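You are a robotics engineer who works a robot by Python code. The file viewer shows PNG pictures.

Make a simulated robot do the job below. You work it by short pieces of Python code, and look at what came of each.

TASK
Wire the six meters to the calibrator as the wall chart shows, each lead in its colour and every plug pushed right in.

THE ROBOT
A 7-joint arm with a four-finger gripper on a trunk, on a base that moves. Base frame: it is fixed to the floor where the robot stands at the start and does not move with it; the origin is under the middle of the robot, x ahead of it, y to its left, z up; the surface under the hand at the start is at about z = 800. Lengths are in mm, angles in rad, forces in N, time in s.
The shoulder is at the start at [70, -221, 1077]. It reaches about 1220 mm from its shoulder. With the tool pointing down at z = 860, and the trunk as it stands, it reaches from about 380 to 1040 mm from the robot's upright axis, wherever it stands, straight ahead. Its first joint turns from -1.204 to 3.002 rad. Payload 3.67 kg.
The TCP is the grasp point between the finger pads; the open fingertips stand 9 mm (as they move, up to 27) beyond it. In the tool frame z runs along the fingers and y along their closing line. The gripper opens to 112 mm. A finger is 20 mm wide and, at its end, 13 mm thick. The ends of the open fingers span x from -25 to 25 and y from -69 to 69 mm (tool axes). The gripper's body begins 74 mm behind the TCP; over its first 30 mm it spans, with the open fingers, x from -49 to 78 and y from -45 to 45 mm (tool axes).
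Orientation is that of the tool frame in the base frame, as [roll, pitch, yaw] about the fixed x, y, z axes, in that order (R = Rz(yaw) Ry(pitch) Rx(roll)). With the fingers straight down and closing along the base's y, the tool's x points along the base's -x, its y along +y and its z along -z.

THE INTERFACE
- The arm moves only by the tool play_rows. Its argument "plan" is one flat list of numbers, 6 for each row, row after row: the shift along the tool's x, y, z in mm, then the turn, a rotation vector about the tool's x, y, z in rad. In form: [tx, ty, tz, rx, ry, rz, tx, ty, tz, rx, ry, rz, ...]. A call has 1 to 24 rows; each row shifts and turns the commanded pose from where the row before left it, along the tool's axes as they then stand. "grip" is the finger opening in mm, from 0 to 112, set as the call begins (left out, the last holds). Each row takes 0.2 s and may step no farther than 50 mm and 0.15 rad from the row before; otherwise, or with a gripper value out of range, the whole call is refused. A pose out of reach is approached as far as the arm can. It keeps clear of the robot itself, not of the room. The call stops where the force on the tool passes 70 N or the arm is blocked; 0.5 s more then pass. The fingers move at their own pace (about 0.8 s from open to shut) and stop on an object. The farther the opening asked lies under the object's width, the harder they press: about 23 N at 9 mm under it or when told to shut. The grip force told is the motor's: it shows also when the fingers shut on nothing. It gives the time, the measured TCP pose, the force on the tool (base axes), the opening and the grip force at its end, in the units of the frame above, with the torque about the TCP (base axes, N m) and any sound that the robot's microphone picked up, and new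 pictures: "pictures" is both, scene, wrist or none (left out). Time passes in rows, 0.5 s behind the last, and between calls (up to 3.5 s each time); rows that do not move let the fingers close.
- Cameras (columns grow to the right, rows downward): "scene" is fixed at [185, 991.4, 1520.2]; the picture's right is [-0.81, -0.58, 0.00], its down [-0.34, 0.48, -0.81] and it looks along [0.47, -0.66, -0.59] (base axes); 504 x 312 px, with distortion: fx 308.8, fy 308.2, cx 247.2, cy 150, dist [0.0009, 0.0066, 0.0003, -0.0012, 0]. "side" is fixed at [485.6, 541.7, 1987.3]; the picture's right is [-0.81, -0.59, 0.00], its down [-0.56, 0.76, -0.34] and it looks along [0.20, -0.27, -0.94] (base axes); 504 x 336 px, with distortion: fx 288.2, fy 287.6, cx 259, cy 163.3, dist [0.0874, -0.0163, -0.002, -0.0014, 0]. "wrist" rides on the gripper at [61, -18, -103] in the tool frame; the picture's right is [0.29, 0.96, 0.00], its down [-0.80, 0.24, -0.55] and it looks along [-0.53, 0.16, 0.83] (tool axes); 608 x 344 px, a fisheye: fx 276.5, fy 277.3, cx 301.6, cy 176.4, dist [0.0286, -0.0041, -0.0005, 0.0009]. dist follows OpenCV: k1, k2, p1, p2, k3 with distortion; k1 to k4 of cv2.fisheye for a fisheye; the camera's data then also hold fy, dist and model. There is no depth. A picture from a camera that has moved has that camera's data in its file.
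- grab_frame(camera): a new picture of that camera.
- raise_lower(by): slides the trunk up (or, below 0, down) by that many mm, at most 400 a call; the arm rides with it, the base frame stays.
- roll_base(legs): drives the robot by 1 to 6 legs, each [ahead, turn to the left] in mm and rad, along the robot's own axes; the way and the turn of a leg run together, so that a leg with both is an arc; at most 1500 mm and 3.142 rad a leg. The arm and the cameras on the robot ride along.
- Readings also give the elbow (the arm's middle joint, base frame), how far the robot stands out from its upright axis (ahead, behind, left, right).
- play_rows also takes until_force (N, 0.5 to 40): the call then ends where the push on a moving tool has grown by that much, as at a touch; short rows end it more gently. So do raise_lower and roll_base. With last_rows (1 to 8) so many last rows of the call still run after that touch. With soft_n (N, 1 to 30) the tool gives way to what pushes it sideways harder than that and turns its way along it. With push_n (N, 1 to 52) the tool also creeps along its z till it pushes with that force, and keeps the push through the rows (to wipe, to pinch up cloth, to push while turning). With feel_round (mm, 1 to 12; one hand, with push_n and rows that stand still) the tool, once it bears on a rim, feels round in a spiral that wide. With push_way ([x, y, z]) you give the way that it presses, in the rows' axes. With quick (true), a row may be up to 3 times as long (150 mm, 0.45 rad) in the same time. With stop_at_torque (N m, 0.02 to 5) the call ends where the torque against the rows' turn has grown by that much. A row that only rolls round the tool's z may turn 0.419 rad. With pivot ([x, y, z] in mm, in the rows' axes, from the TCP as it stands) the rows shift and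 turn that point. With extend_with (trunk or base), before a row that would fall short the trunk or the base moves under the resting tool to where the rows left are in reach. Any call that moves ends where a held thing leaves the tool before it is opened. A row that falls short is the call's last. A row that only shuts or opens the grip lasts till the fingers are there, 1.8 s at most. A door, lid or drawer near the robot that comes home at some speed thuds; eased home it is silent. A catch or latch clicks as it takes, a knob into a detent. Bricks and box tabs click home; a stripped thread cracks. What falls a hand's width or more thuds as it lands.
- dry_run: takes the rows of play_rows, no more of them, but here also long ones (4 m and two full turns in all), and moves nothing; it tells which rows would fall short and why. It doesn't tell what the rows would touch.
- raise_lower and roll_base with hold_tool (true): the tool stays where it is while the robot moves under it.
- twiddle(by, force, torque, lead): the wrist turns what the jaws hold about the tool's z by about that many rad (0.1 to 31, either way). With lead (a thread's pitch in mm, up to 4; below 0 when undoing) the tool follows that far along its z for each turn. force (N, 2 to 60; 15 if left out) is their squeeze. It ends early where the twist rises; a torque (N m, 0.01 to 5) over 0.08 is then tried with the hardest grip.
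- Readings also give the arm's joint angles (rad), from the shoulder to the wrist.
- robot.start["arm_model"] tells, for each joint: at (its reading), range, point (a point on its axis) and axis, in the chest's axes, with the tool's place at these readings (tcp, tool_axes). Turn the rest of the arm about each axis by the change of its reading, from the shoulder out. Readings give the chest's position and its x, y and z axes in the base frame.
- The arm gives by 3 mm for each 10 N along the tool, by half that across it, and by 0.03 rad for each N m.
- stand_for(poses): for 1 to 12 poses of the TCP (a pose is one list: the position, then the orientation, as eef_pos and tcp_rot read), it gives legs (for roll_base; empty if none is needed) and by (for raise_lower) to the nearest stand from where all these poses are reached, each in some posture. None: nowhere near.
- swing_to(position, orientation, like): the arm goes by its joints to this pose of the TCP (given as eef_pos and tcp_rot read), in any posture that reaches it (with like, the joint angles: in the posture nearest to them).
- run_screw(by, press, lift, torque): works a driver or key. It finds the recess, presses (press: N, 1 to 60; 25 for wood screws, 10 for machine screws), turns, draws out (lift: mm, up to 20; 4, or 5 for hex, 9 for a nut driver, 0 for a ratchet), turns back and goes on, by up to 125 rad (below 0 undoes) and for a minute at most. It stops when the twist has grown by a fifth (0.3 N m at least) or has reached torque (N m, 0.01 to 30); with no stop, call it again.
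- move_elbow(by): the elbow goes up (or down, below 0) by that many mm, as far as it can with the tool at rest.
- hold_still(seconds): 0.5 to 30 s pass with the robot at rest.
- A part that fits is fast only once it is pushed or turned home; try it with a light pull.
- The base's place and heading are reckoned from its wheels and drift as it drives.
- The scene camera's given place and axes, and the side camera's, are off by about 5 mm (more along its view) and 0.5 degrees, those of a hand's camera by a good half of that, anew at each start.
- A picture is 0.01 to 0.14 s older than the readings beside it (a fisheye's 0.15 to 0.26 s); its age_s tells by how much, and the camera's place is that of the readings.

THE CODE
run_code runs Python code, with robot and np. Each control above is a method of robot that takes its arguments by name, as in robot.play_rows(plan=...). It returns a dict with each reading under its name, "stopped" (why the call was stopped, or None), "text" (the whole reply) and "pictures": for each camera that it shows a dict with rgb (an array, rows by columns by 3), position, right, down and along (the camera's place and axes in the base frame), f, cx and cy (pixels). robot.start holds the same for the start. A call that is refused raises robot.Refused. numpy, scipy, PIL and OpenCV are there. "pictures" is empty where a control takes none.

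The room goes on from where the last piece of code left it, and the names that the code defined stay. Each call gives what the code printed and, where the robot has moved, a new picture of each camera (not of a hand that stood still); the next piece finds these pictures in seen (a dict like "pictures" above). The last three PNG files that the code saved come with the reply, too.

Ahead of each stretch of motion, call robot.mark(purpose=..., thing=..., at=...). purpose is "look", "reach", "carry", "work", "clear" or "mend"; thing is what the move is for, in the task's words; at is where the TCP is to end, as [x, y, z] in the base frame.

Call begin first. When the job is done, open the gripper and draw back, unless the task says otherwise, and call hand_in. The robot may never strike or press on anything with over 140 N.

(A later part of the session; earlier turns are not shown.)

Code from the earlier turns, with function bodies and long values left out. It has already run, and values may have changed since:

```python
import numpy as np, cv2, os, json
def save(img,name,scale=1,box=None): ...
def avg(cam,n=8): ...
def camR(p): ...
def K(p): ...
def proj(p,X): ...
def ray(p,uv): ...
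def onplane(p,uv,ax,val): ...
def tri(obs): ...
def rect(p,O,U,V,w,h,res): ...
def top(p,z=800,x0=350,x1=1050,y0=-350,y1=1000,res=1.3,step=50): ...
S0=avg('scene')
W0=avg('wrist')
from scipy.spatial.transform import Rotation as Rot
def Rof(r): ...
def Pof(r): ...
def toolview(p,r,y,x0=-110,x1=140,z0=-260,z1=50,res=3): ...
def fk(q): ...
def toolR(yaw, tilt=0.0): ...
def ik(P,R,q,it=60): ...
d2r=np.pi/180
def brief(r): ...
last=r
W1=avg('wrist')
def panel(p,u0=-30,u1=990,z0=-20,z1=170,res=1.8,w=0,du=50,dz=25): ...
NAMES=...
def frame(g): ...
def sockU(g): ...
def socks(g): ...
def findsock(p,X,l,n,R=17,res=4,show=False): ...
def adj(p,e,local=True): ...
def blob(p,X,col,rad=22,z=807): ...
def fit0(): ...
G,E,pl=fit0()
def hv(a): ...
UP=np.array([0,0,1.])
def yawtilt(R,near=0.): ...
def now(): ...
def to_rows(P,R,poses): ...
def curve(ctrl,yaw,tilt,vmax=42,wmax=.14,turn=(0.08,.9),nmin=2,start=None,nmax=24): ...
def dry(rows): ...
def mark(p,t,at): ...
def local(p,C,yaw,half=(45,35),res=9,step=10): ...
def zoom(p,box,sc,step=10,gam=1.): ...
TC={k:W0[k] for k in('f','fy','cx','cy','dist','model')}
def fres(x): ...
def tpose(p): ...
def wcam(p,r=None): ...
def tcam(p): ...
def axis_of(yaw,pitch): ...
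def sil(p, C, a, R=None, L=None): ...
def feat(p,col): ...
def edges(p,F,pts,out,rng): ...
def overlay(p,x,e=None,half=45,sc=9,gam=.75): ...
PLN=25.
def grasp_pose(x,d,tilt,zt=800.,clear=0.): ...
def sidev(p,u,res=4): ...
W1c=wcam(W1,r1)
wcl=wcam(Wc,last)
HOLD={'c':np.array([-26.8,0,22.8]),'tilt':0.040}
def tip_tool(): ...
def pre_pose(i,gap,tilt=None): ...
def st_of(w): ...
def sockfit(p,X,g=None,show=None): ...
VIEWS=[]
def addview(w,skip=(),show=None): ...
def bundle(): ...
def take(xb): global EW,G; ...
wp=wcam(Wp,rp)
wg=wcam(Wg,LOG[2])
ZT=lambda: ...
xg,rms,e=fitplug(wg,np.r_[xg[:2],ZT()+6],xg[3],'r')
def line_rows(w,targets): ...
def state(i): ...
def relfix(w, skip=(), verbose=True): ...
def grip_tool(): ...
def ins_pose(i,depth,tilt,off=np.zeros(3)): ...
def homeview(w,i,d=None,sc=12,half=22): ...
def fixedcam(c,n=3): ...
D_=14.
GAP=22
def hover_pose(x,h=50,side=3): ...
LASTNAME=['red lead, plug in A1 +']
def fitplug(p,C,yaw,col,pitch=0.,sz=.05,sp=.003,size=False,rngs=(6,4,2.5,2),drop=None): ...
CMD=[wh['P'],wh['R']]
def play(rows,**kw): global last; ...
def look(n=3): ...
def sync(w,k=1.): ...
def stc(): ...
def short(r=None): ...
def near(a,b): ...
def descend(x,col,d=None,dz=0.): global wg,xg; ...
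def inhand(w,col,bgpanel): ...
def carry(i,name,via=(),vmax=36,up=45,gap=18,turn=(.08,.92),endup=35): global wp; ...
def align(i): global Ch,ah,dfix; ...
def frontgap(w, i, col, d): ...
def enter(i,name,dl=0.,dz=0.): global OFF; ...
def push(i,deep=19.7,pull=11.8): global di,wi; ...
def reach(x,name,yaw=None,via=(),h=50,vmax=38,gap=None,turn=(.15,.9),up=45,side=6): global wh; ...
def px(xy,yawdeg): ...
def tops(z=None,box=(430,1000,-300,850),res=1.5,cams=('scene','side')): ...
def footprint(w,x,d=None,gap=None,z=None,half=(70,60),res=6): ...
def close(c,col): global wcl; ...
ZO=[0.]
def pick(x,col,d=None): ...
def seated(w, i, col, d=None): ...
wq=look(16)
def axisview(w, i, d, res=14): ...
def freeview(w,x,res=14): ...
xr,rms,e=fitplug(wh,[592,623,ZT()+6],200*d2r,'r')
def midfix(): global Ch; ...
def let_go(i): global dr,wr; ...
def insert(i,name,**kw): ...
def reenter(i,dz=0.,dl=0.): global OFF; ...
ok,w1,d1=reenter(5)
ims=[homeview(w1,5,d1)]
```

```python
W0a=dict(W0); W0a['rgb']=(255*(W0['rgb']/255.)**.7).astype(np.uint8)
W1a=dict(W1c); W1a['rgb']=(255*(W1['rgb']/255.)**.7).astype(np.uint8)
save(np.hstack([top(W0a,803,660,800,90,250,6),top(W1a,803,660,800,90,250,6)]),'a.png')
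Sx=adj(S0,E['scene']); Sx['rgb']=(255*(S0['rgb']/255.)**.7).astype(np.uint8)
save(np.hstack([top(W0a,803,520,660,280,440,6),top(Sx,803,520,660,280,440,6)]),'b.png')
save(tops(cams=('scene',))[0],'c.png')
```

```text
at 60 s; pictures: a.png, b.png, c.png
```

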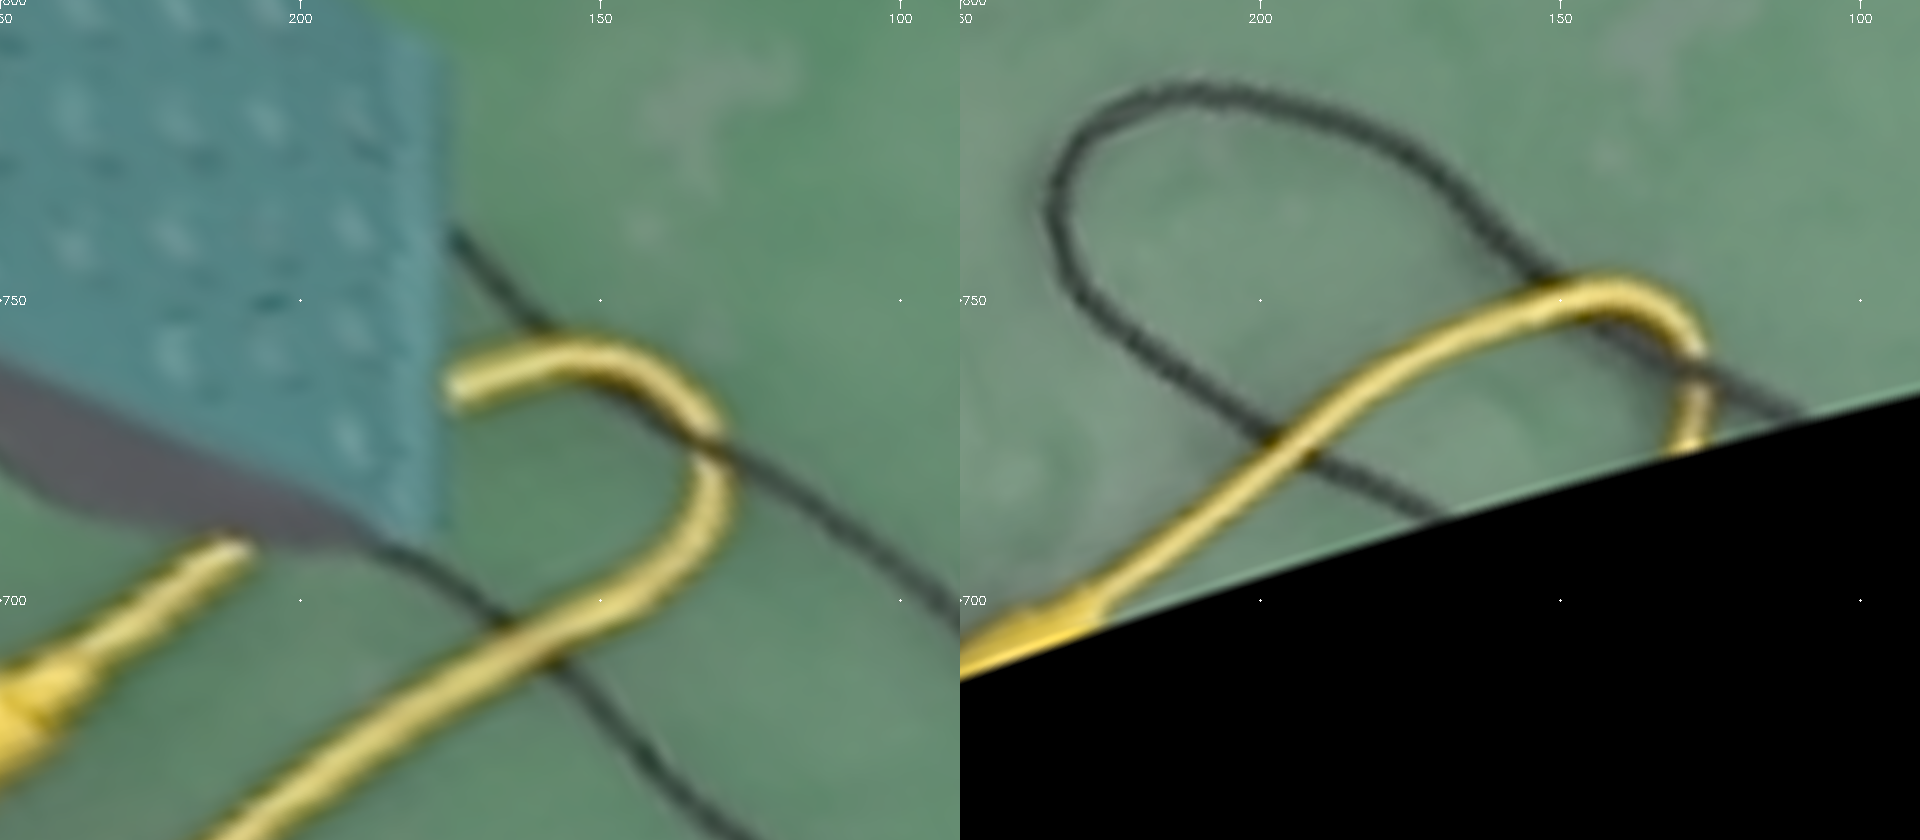

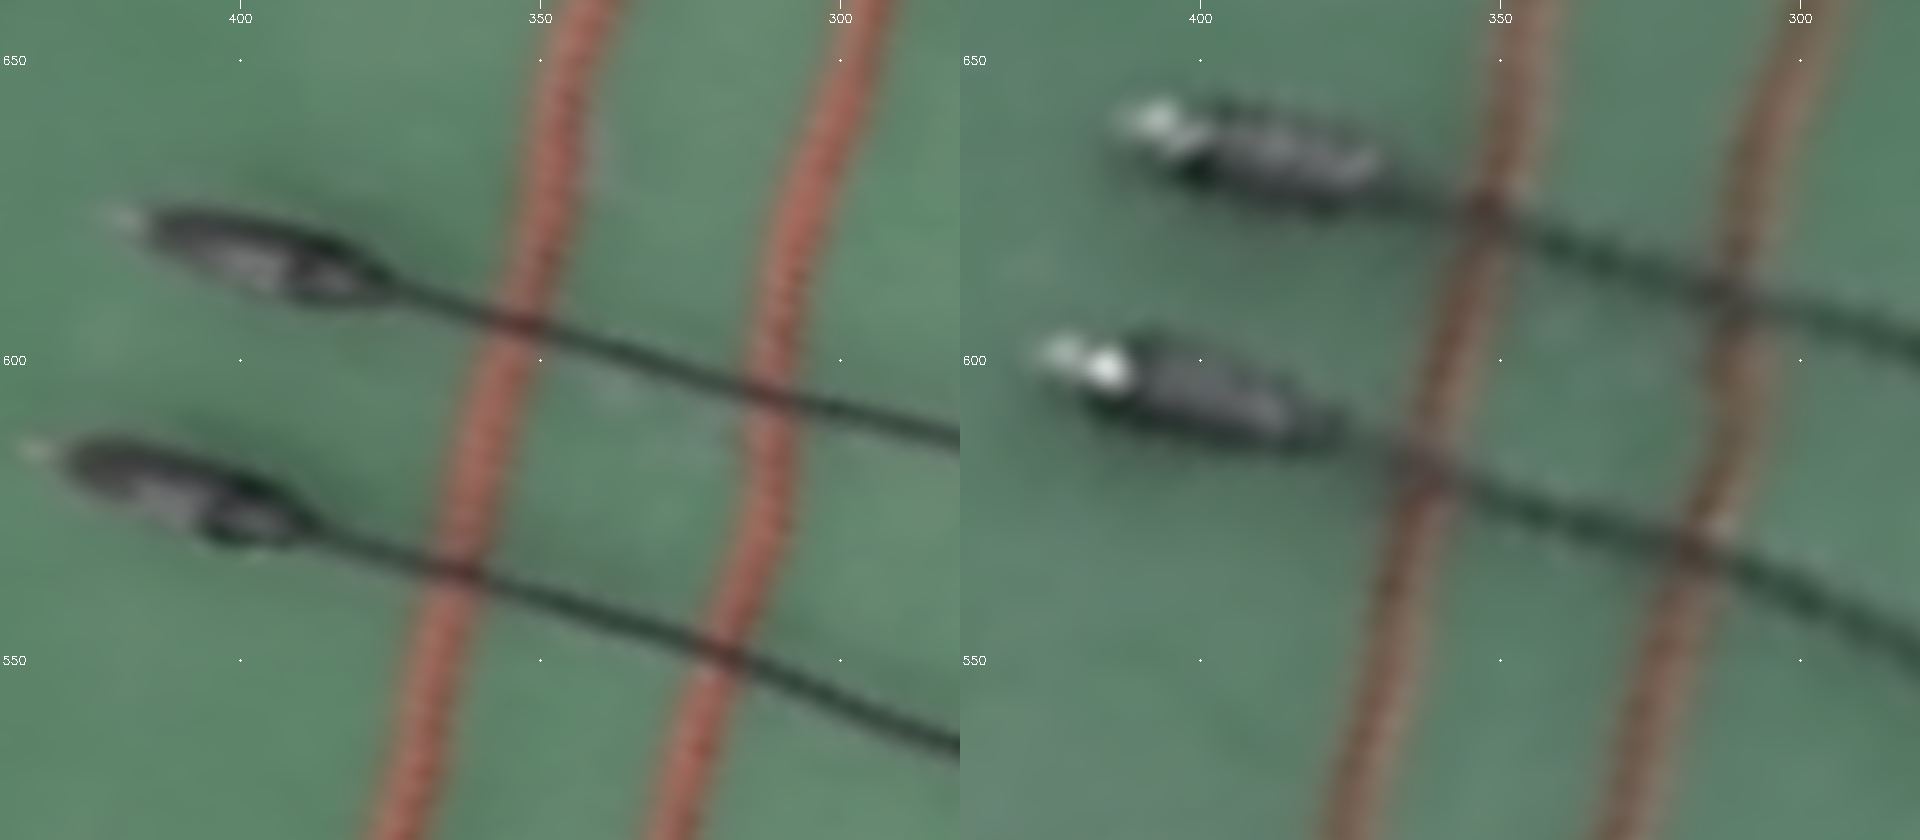

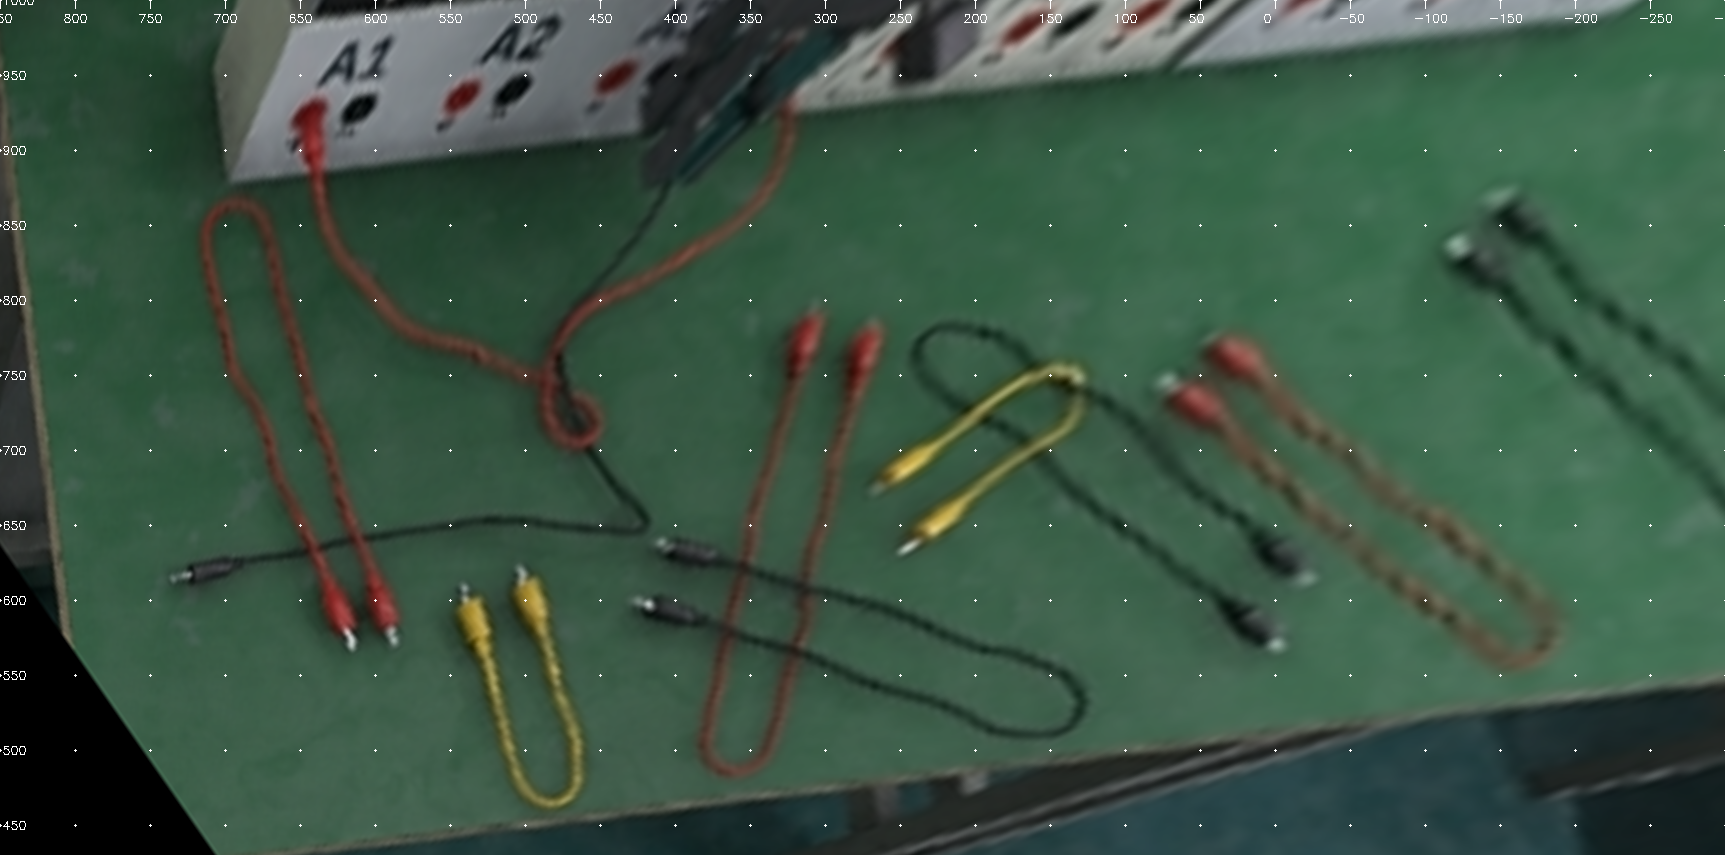

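```python
def plugs_from(p,guess,col):
    x0=px(guess[:2],guess[2]); x,rms,e=fitplug(p,x0[:3],x0[3],col,rngs=(4,3,2,2)); print('  plug',np.round(x[:2],1),round(x[3]/d2r,1),rms); return x,e
x0,e=plugs_from(W1c,(772,312,-10),'r')
im=let_go(5)
if reach(x0,'red lead for 5 V, first plug',via=[[770,370,915]],vmax=25,up=35):
    x,rms,e=fitplug(wh,x0[:3],x0[3],'r'); print(np.round(x,2),rms,x[3]/d2r)
    save(np.hstack([overlay(wh,x,e,half=60,sc=7),footprint(wh,x)]),'a.png')
save(im,'b.png')
```

```text
plug [770.5 312.9] -13.7 (0.17, 32)
t 61.0 P [872.2, 429.3, 861.5] F [0.1, 0.0, 1.0] M [0.02, -0.01, 0.03] gap 21.7 0.1 q [2.38, 0.04, 0.22, 1.73, -0.34, -0.6, 0.46] []
  seen ['A1+', 'A1-', 'A2+', 'L+', 'L-', 'C5+', 'C5-'] shift n/l/z [ 0.9   0.05 -0.46] res px 0.28
  released gap (np.float64(0.25), np.float64(10.2), np.float64(5.9), 18)
A3- view from normal 45.5 e1 l/z [0.18 0.98] e2 l/z [ 0.98 -0.18] dist 162
t 64.1 P [739.6, 314.1, 878.4] F [0.7, 0.3, -0.2] M [-0.03, 0.0, 0.01] gap 21.7 0.1 q [2.6, 0.07, 0.07, 2.1, -0.24, -0.47, 0.66] []
  track err [-2.88  0.25  0.72] [ 0.0026 -0.0026 -0.0067]
[771.11 314.43 806.94  -0.23  -0.     6.    25.  ] (0.19, 32) -13.265366921765155
at 64 s; pictures: scene, wrist, side, a.png, b.png
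```

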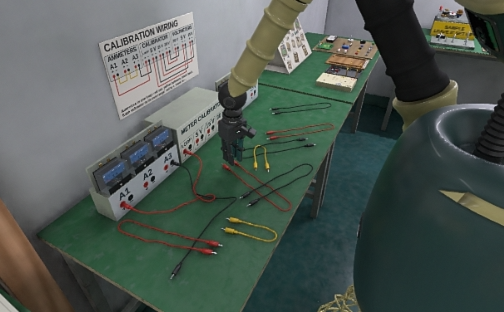

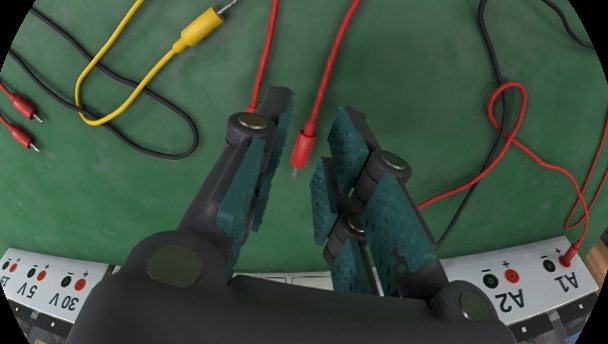

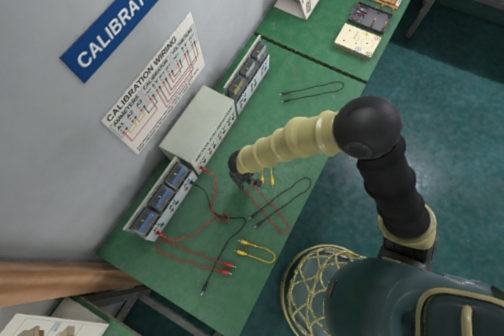

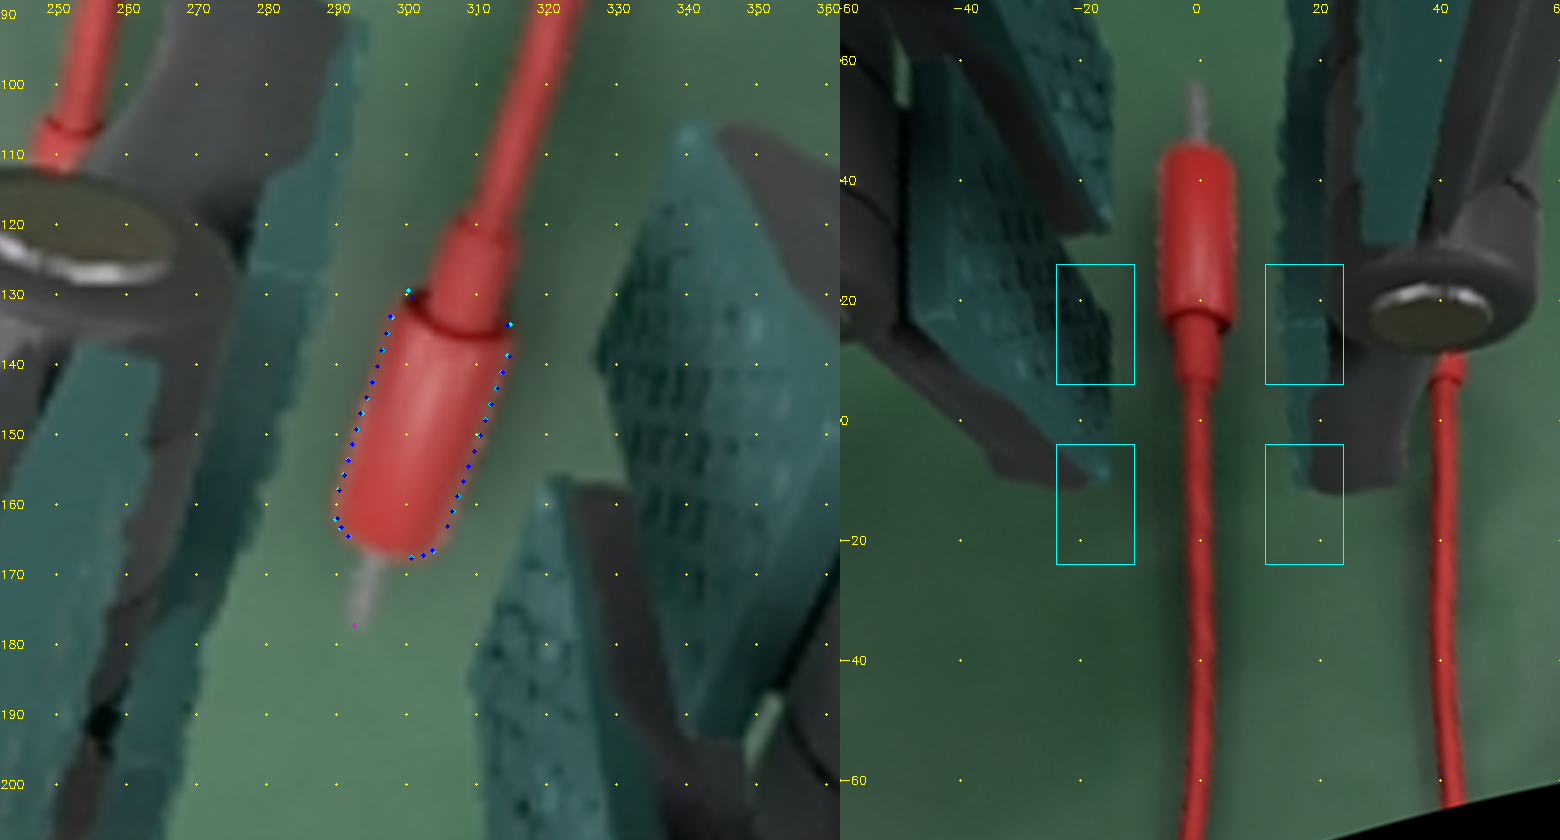

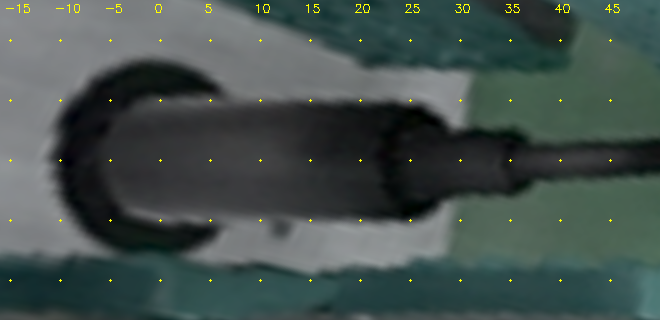

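```python
save(np.hstack([zoom(wh,(420,60,540,240),6,gam=.7,step=20),zoom(wh,(50,20,170,200),6,gam=.7,step=20)]),'c.png')
sync(wh,.8)
DZ=.6
def insert(i,name,**kw):
    LASTNAME[0]=name
    ok,w1,d1=enter(i,name,dz=DZ,**kw); ims=[homeview(w1,i,d1)]
    if ok: ims.append(push(i,deep=20.3,pull=12.6))
    return ok,ims
if pick(x,'r'):
    if carry(8,'red lead, plug to calibrator 5 V +',vmax=22,up=35,endup=12):
        save(align(8),'a.png'); sync(wp,0)
```

```text
track err [-0.86  0.08  0.21] [ 0.0008 -0.0008 -0.002 ]
t 65.4 P [746.2, 320.2, 828.0] F [-0.8, -1.7, 3.7] M [-0.08, 0.15, 0.04] gap 21.7 0.5 q [2.5, 0.05, 0.06, 2.08, -0.25, -0.39, 0.65] []
  plug in tool [-22.39  -1.02  22.06] (0.09, 28) dyaw 0.004 z 828.0 aim 827.9
CHECK
at 65 s; pictures: scene, wrist, side, c.png, b.png
```

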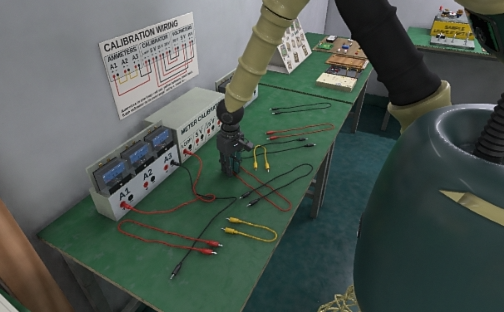

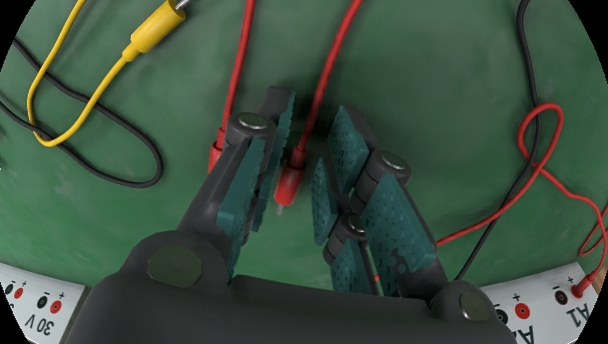

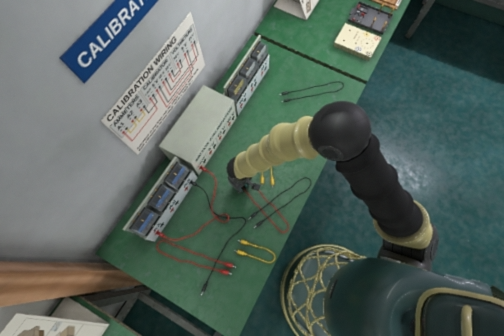

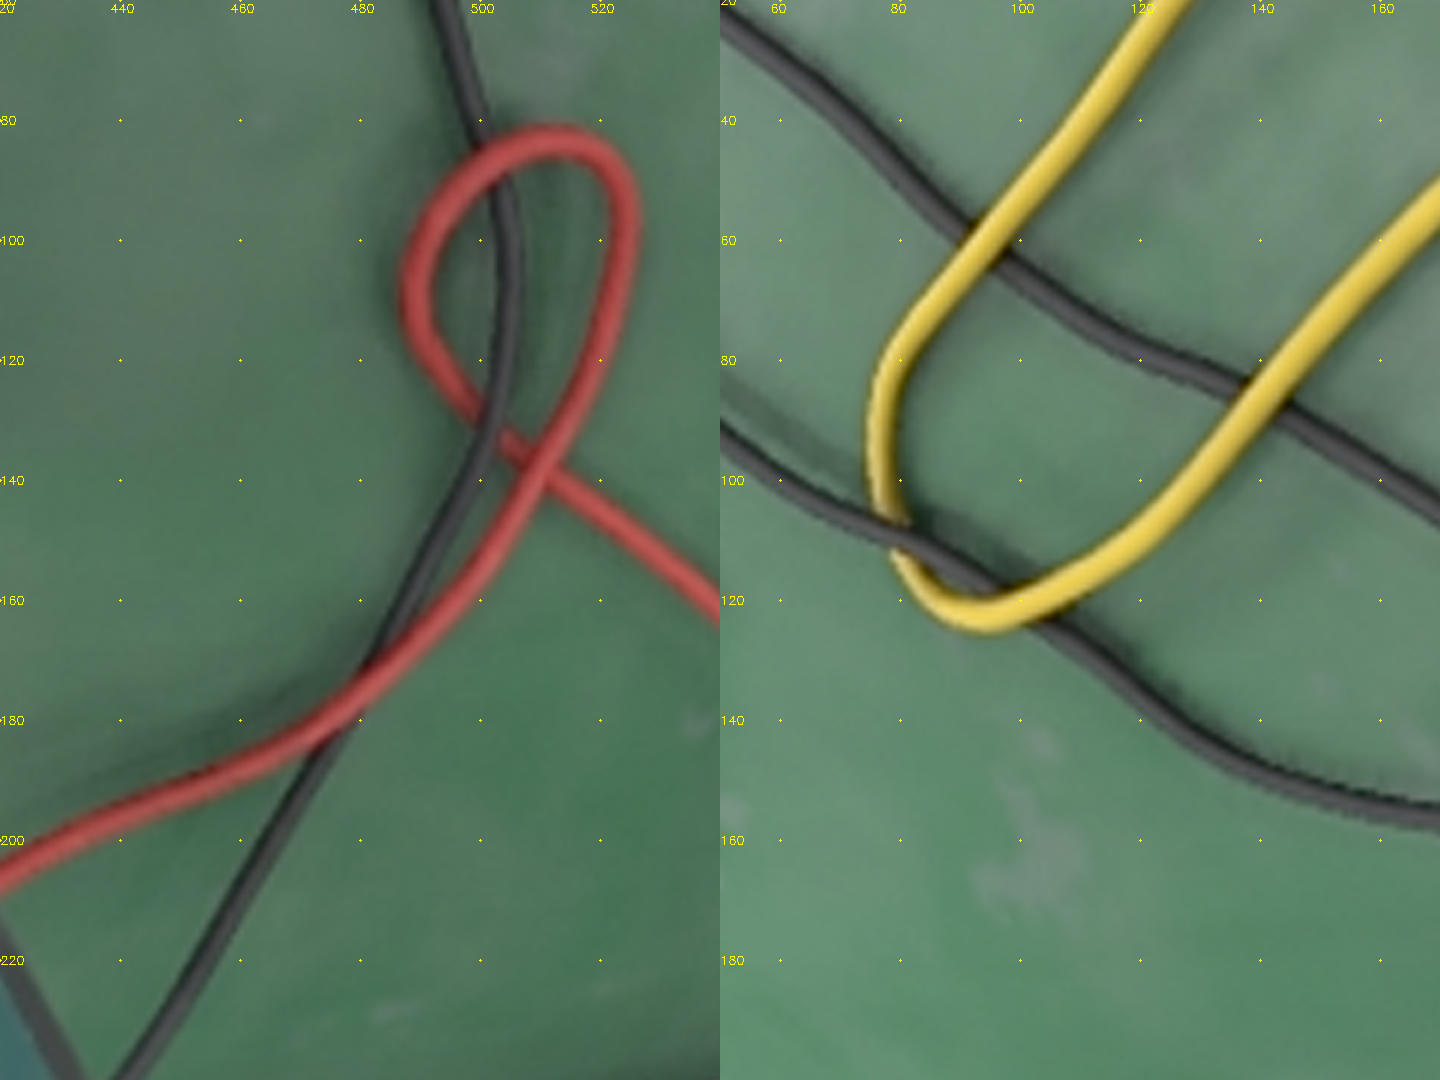

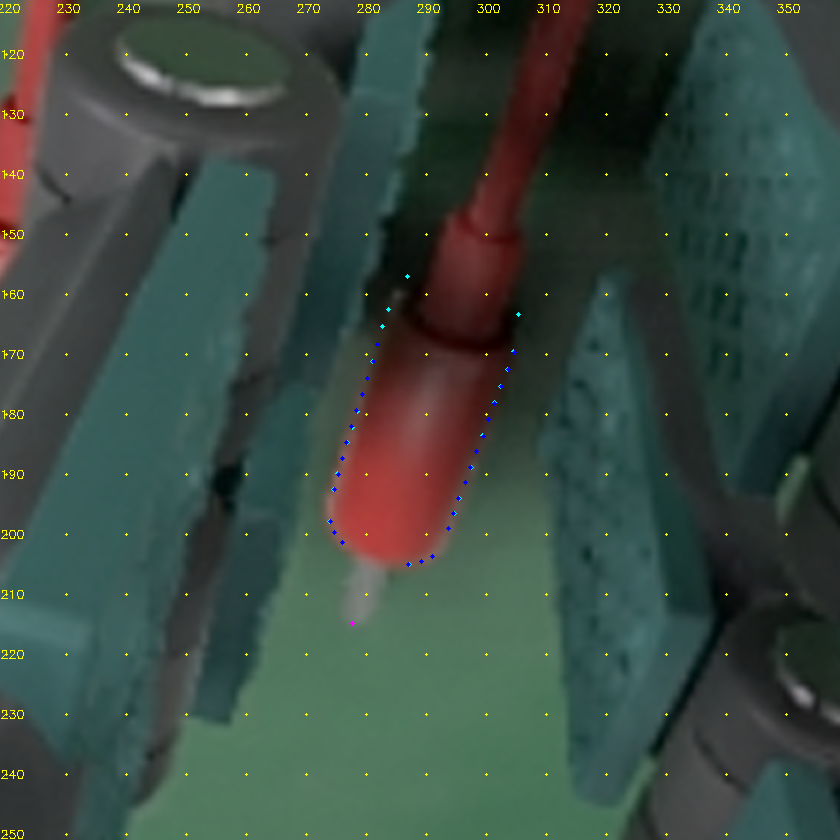

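```python
def nudge(c,col,d=None):
    global wg,xg
    want=np.array([-(25+(d or D_)-PLN/2),0]); dx,dy=c[:2]-want
    lift=.3*max(last['wrist_force'][2],0)+.6
    play([[dx*.5,dy*.5,-lift,0,0,0],[dx*.5,dy*.5,.4,0,0,0]]); short(); wg=look()
    xg,rms,e=fitplug(wg,xg[:3],xg[3],col,pitch=xg[4],rngs=(4,2.5,2)); c=wg['R'].T@(xg[:3]-wg['P']); ZO[0]=wg['P'][2]-CMD[0][2]
    print('  plug in tool',np.round(c,2),rms,'z',round(wg['P'][2],2)); return c
c=nudge(np.array([-22.39,-1.02,22.06]),'r')
if abs(c[0]+26.5)<2 and close(c,'r'):
    sync(wcl,0)
    if carry(8,'red lead, plug to calibrator 5 V +',vmax=22,up=35,endup=12):
        save(align(8),'a.png'); sync(wp,0)
```

```text
t 66.1 P [742.1, 320.4, 828.5] F [-0.4, -0.8, -0.2] M [0.03, 0.03, 0.02] gap 21.7 0.2 q [2.51, 0.04, 0.07, 2.09, -0.24, -0.39, 0.65] []
  plug in tool [-27.62   0.06  22.35] (0.1, 30) z 828.03
t 66.7 P [742.2, 320.0, 828.3] F [-0.1, -0.1, -0.1] M [-0.01, 0.0, -0.03] gap 12.3 22.7 q [2.51, 0.04, 0.06, 2.09, -0.24, -0.39, 0.65] []
  held [-27.47   0.    22.43] 0.044 zoff -1.11 fz 0.16 by picture [-29.66  -0.58  22.52] [-0.999 -0.002  0.044]
  track err [ 1.55 -0.25 -1.21] [ 0.0033 -0.0012  0.0049]
t 69.2 P [863.3, 275.4, 862.5] F [0.0, -0.3, 0.1] M [0.01, 0.03, 0.02] gap 12.3 22.9 q [2.44, 0.23, 0.1, 1.81, -0.42, -0.62, 0.32] []
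  seen ['A2-', 'A3+', 'A3-', 'C5+', 'C15+', 'C15-', 'C30+', 'C30-'] shift n/l/z [ 0.52 -0.21 -0.93] res px 0.66
  in hand [-29.3   -0.59  22.51] [-0.999 -0.005  0.044] was [-27.47   0.    22.43]
  track err [ 1.17 -0.1  -0.35] [ 0.0031 -0.0056  0.0003]
at 69 s; pictures: scene, wrist, side, a.png
```

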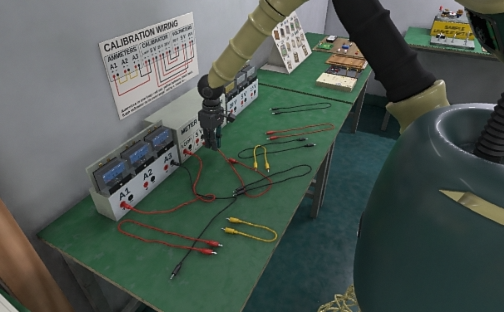

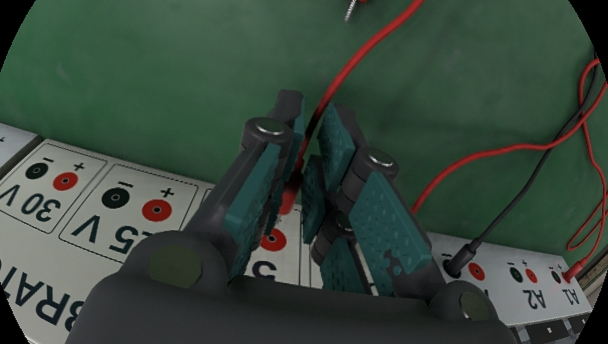

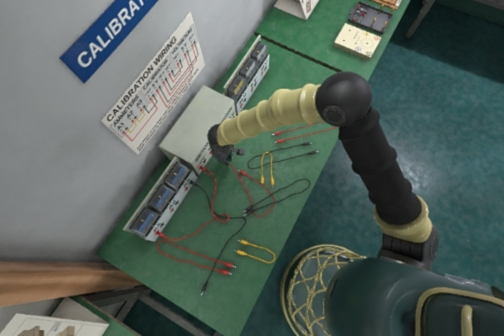

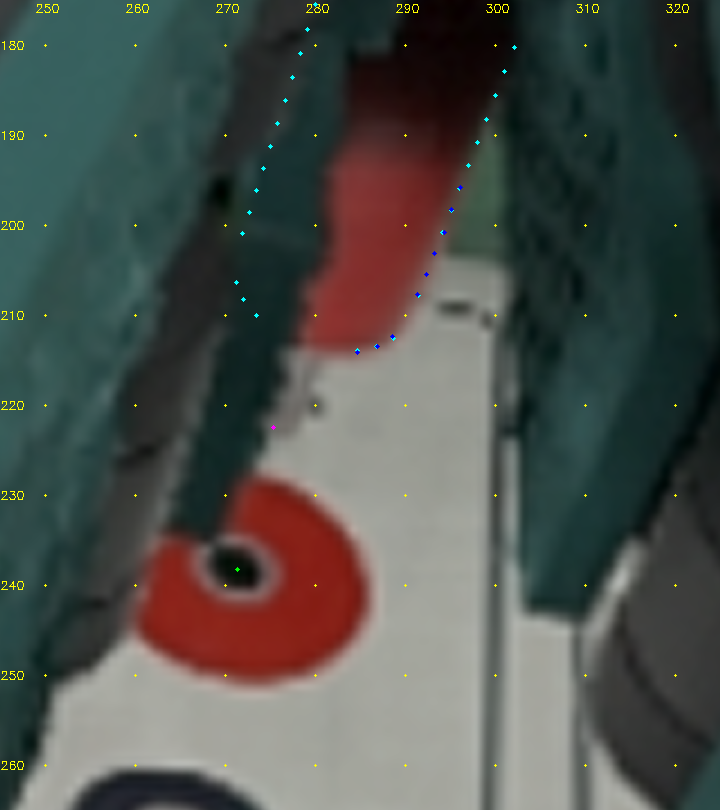

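```python
xb,sd,f=bundle()
print(np.round(xb[:18],4)); print(np.round(sd[:18],4)); print(np.round(xb[30:].reshape(-1,6),4)); print(np.sqrt(np.mean(f.fun**2)))
print(np.round(socks(xb[:8])-socks(G),2)[[0,5,8,13,19]])
for (w_,ob),dv in zip(VIEWS,xb[30:].reshape(-1,6)):
    c_=adj(TC,xb[8:14]); Rt=Rot.from_rotvec(dv[3:]).as_matrix()@w_['R']; q=dict(w_); q['position']=w_['P']+dv[:3]+Rt@c_['position']; q['right'],q['down'],q['along']=camR(c_)@Rt.T
    print({NAMES[i]:np.round(v[0]-proj(q,socks(xb[:8])[i]),1).tolist() for i,v in ob.items()})
save(tops(cams=('scene',))[0],'a.png')
```

```text
[940.4254 230.2299   0.1219 841.3302  31.9693  97.8916  78.0149 221.8245  -0.8748  -1.6304   1.4254   0.003   -0.0002   0.0001   8.849   26.5683   0.1333   0.322 ]
[0.5696 0.4108 0.0015 0.8226 0.1131 0.1831 0.1928 0.4059 0.1798 0.4398 0.6829 0.0019 0.0011 0.0012 0.6108 0.7303 0.0983 0.1778]
[[-0.1963 -0.2592 -0.0703  0.0005  0.0001 -0.0004]
 [ 0.0035  0.2385  0.2713  0.0017 -0.0002  0.0003]
 [-0.3032 -0.1379  0.2928 -0.001  -0.0001  0.0003]
 [ 0.951  -0.022  -0.1019  0.0003  0.     -0.0004]
 [ 0.0202  0.184  -0.4227 -0.0009  0.      0.0001]]
0.39557036677966073
[[-0.42 -0.29  0.39]
 [-0.32 -0.21  0.39]
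 [-0.24 -0.23  0.39]
 [-0.13 -0.39  0.39]
 [-0.   -0.26  0.39]]
{'A1+': [-0.0, -0.2], 'A2+': [0.0, 0.1], 'A2-': [0.1, 0.1], 'A3+': [-0.1, 0.0], 'A3-': [-0.1, 0.0]}
{'A1+': [-0.2, -0.1], 'A1-': [-0.0, -0.1], 'A2+': [-0.1, -0.0], 'A2-': [-0.0, -0.0], 'A3+': [0.0, 0.1], 'A3-': [0.0, -0.0], 'L+': [0.1, 0.0], 'L-': [-0.0, -0.0], 'V30+': [0.2, 0.0], 'V30-': [-0.0, -0.0], 'V5+': [-0.1, 0.0], 'V5-': [-0.0, -0.0], 'V15+': [-0.1, -0.0]}
{'A2+': [-0.0, 0.0], 'A2-': [-0.0, 0.1], 'L+': [0.0, 0.1], 'C5+': [-0.1, -0.0], 'C5-': [-0.0, -0.0], 'C15+': [0.1, -0.0], 'C15-': [0.1, 0.0]}
{'A1+': [0.1, -0.0], 'A1-': [0.0, -0.1], 'A3-': [-0.0, 0.0], 'L+': [0.2, -0.1], 'L-': [-0.1, 0.1], 'C5+': [-0.1, -0.0], 'C5-': [-0.0, 0.0]}
{'A2-': [0.1, 0.1], 'A3+': [0.1, 0.2], 'A3-': [-0.0, -0.2], 'C5+': [-0.0, 0.1], 'C15+': [-0.1, -0.0], 'C15-': [-0.0, -0.0], 'C30+': [0.0, -0.0], 'C30-': [0.1, -0.0]}
at 69 s; pictures: a.png
```

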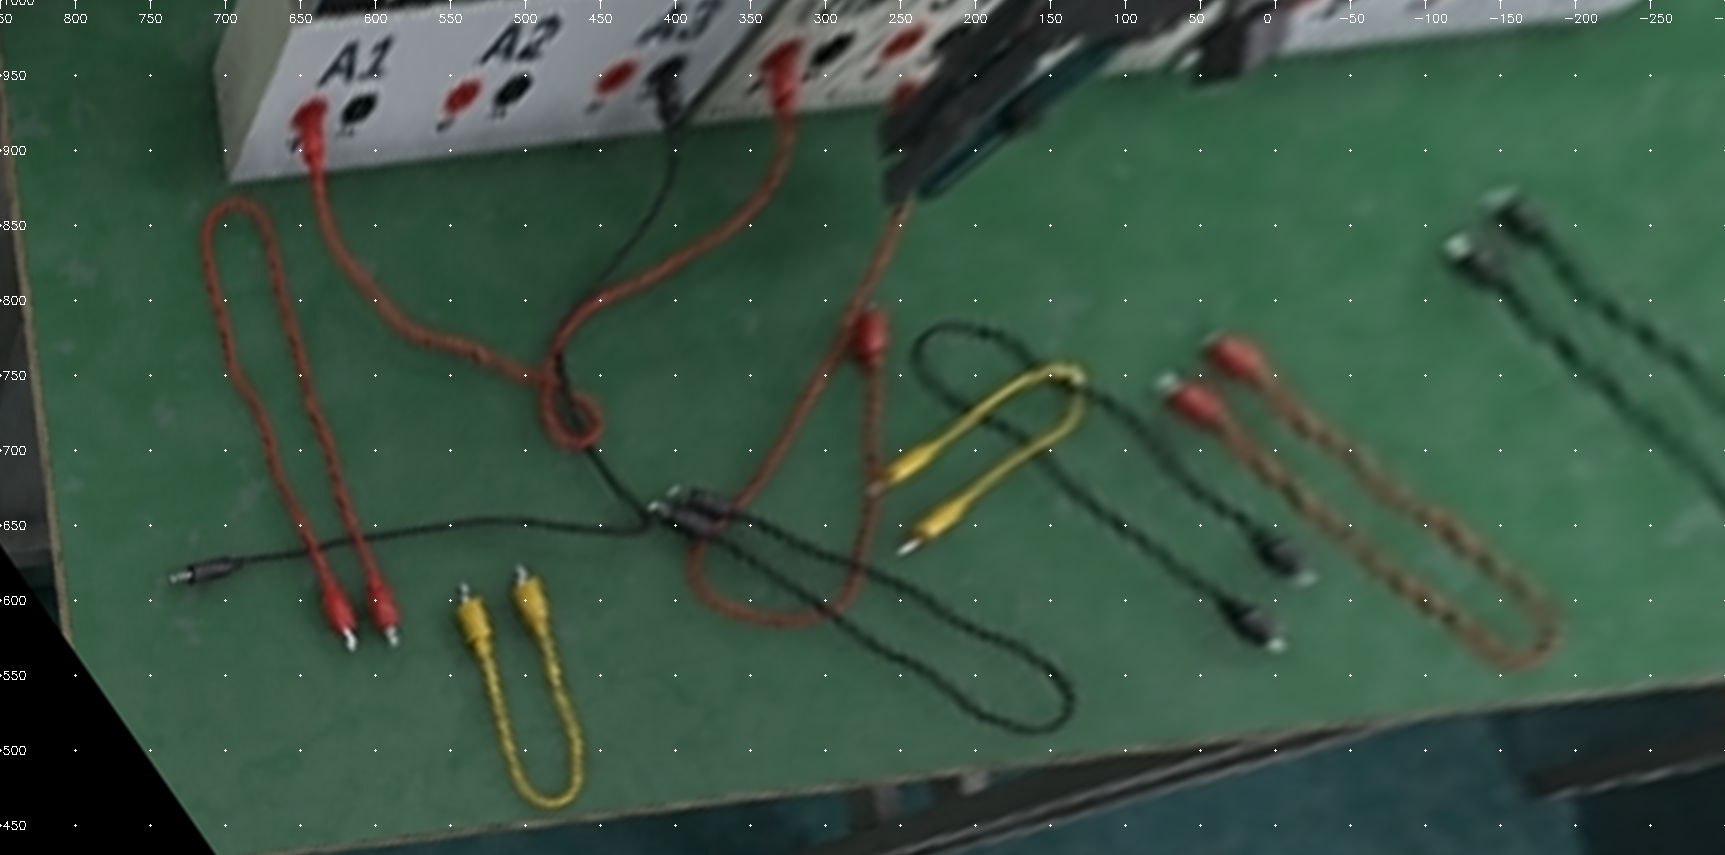

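```python
take(xb); ZT=lambda:800.94
wp=look(); VIEWS.pop(); align(8)
ok,ims=insert(8,'red lead, plug into calibrator 5 V +')
save(np.hstack(ims),'a.png')
```

```text
seen ['A2-', 'A3+', 'A3-', 'C5+', 'C15+', 'C15-', 'C30+', 'C30-'] shift n/l/z [ 0.08 -0.12 -0.47] res px 0.3
  in hand [-29.26  -0.58  22.5 ] [-0.999 -0.007  0.044] was [-27.47   0.    22.43]
t 70.9 P [881.0, 278.1, 863.1] F [-2.7, -0.2, 2.1] M [-0.01, -0.01, 0.02] gap 12.3 22.7 q [2.41, 0.23, 0.11, 1.76, -0.41, -0.66, 0.3] []
  seen ['A2-', 'A3+', 'A3-', 'C15+', 'C15-', 'C30+', 'C30-'] shift n/l/z [-0.7 -0.6  0.4] res px 0.26
  tip in/right/up [ 2.06 -0.42  1.05] F [-2.7 -0.1  2.1]
t 73.1 P [891.0, 279.2, 860.4] F [1.8, -0.4, -2.3] M [-0.03, 0.07, -0.03] gap 12.3 22.5 q [2.41, 0.22, 0.1, 1.76, -0.42, -0.59, 0.31] ['heard: snap']
  seen ['A2-', 'A3+', 'A3-', 'C15+', 'C15-', 'C30+', 'C30-'] shift n/l/z [-0.3  -0.53  0.73] res px 0.27
  T 0.108 tip in/right/up [14.16 -0.56  1.59] F [ 1.7  0.6 -2.3] Ml -0.073 shoulder gap (np.float64(0.45), np.float64(10.1), np.float64(5.6), 23)
at 73 s; pictures: scene, wrist, side, a.png
```

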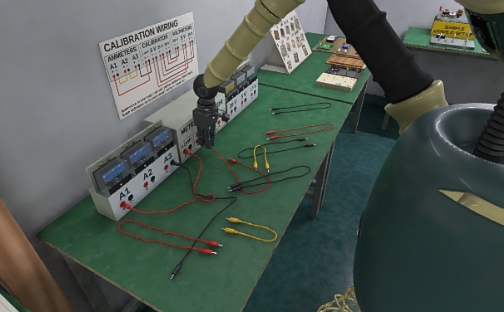

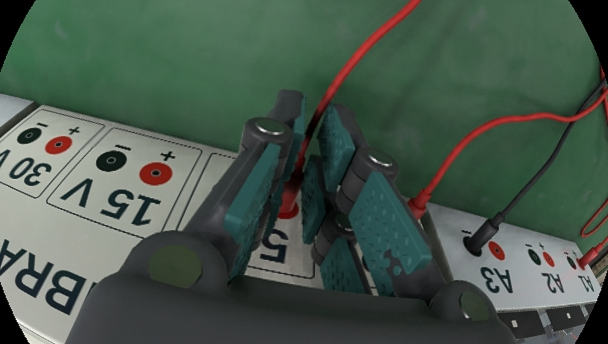

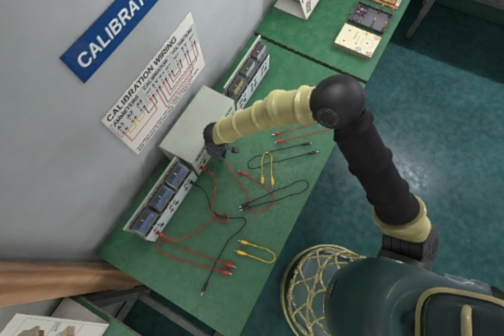

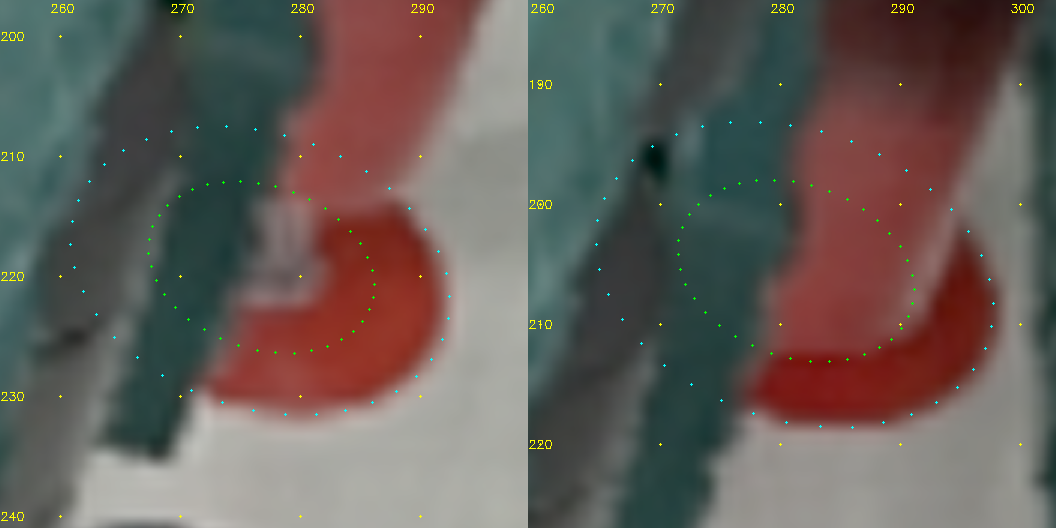

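```python
DZ=.9
def gam(p,g=.75):
    q=dict(p); q['rgb']=(255*(p['rgb']/255.)**g).astype(np.uint8); return q
Sx=gam(fixedcam('scene',8)); Dx=gam(fixedcam('side',8))
save(np.hstack([top(Sx,806,480,900,80,520,2.2),top(Dx,806,480,900,80,520,2.2)]),'a.png')
```

```text
at 73 s; pictures: a.png
```

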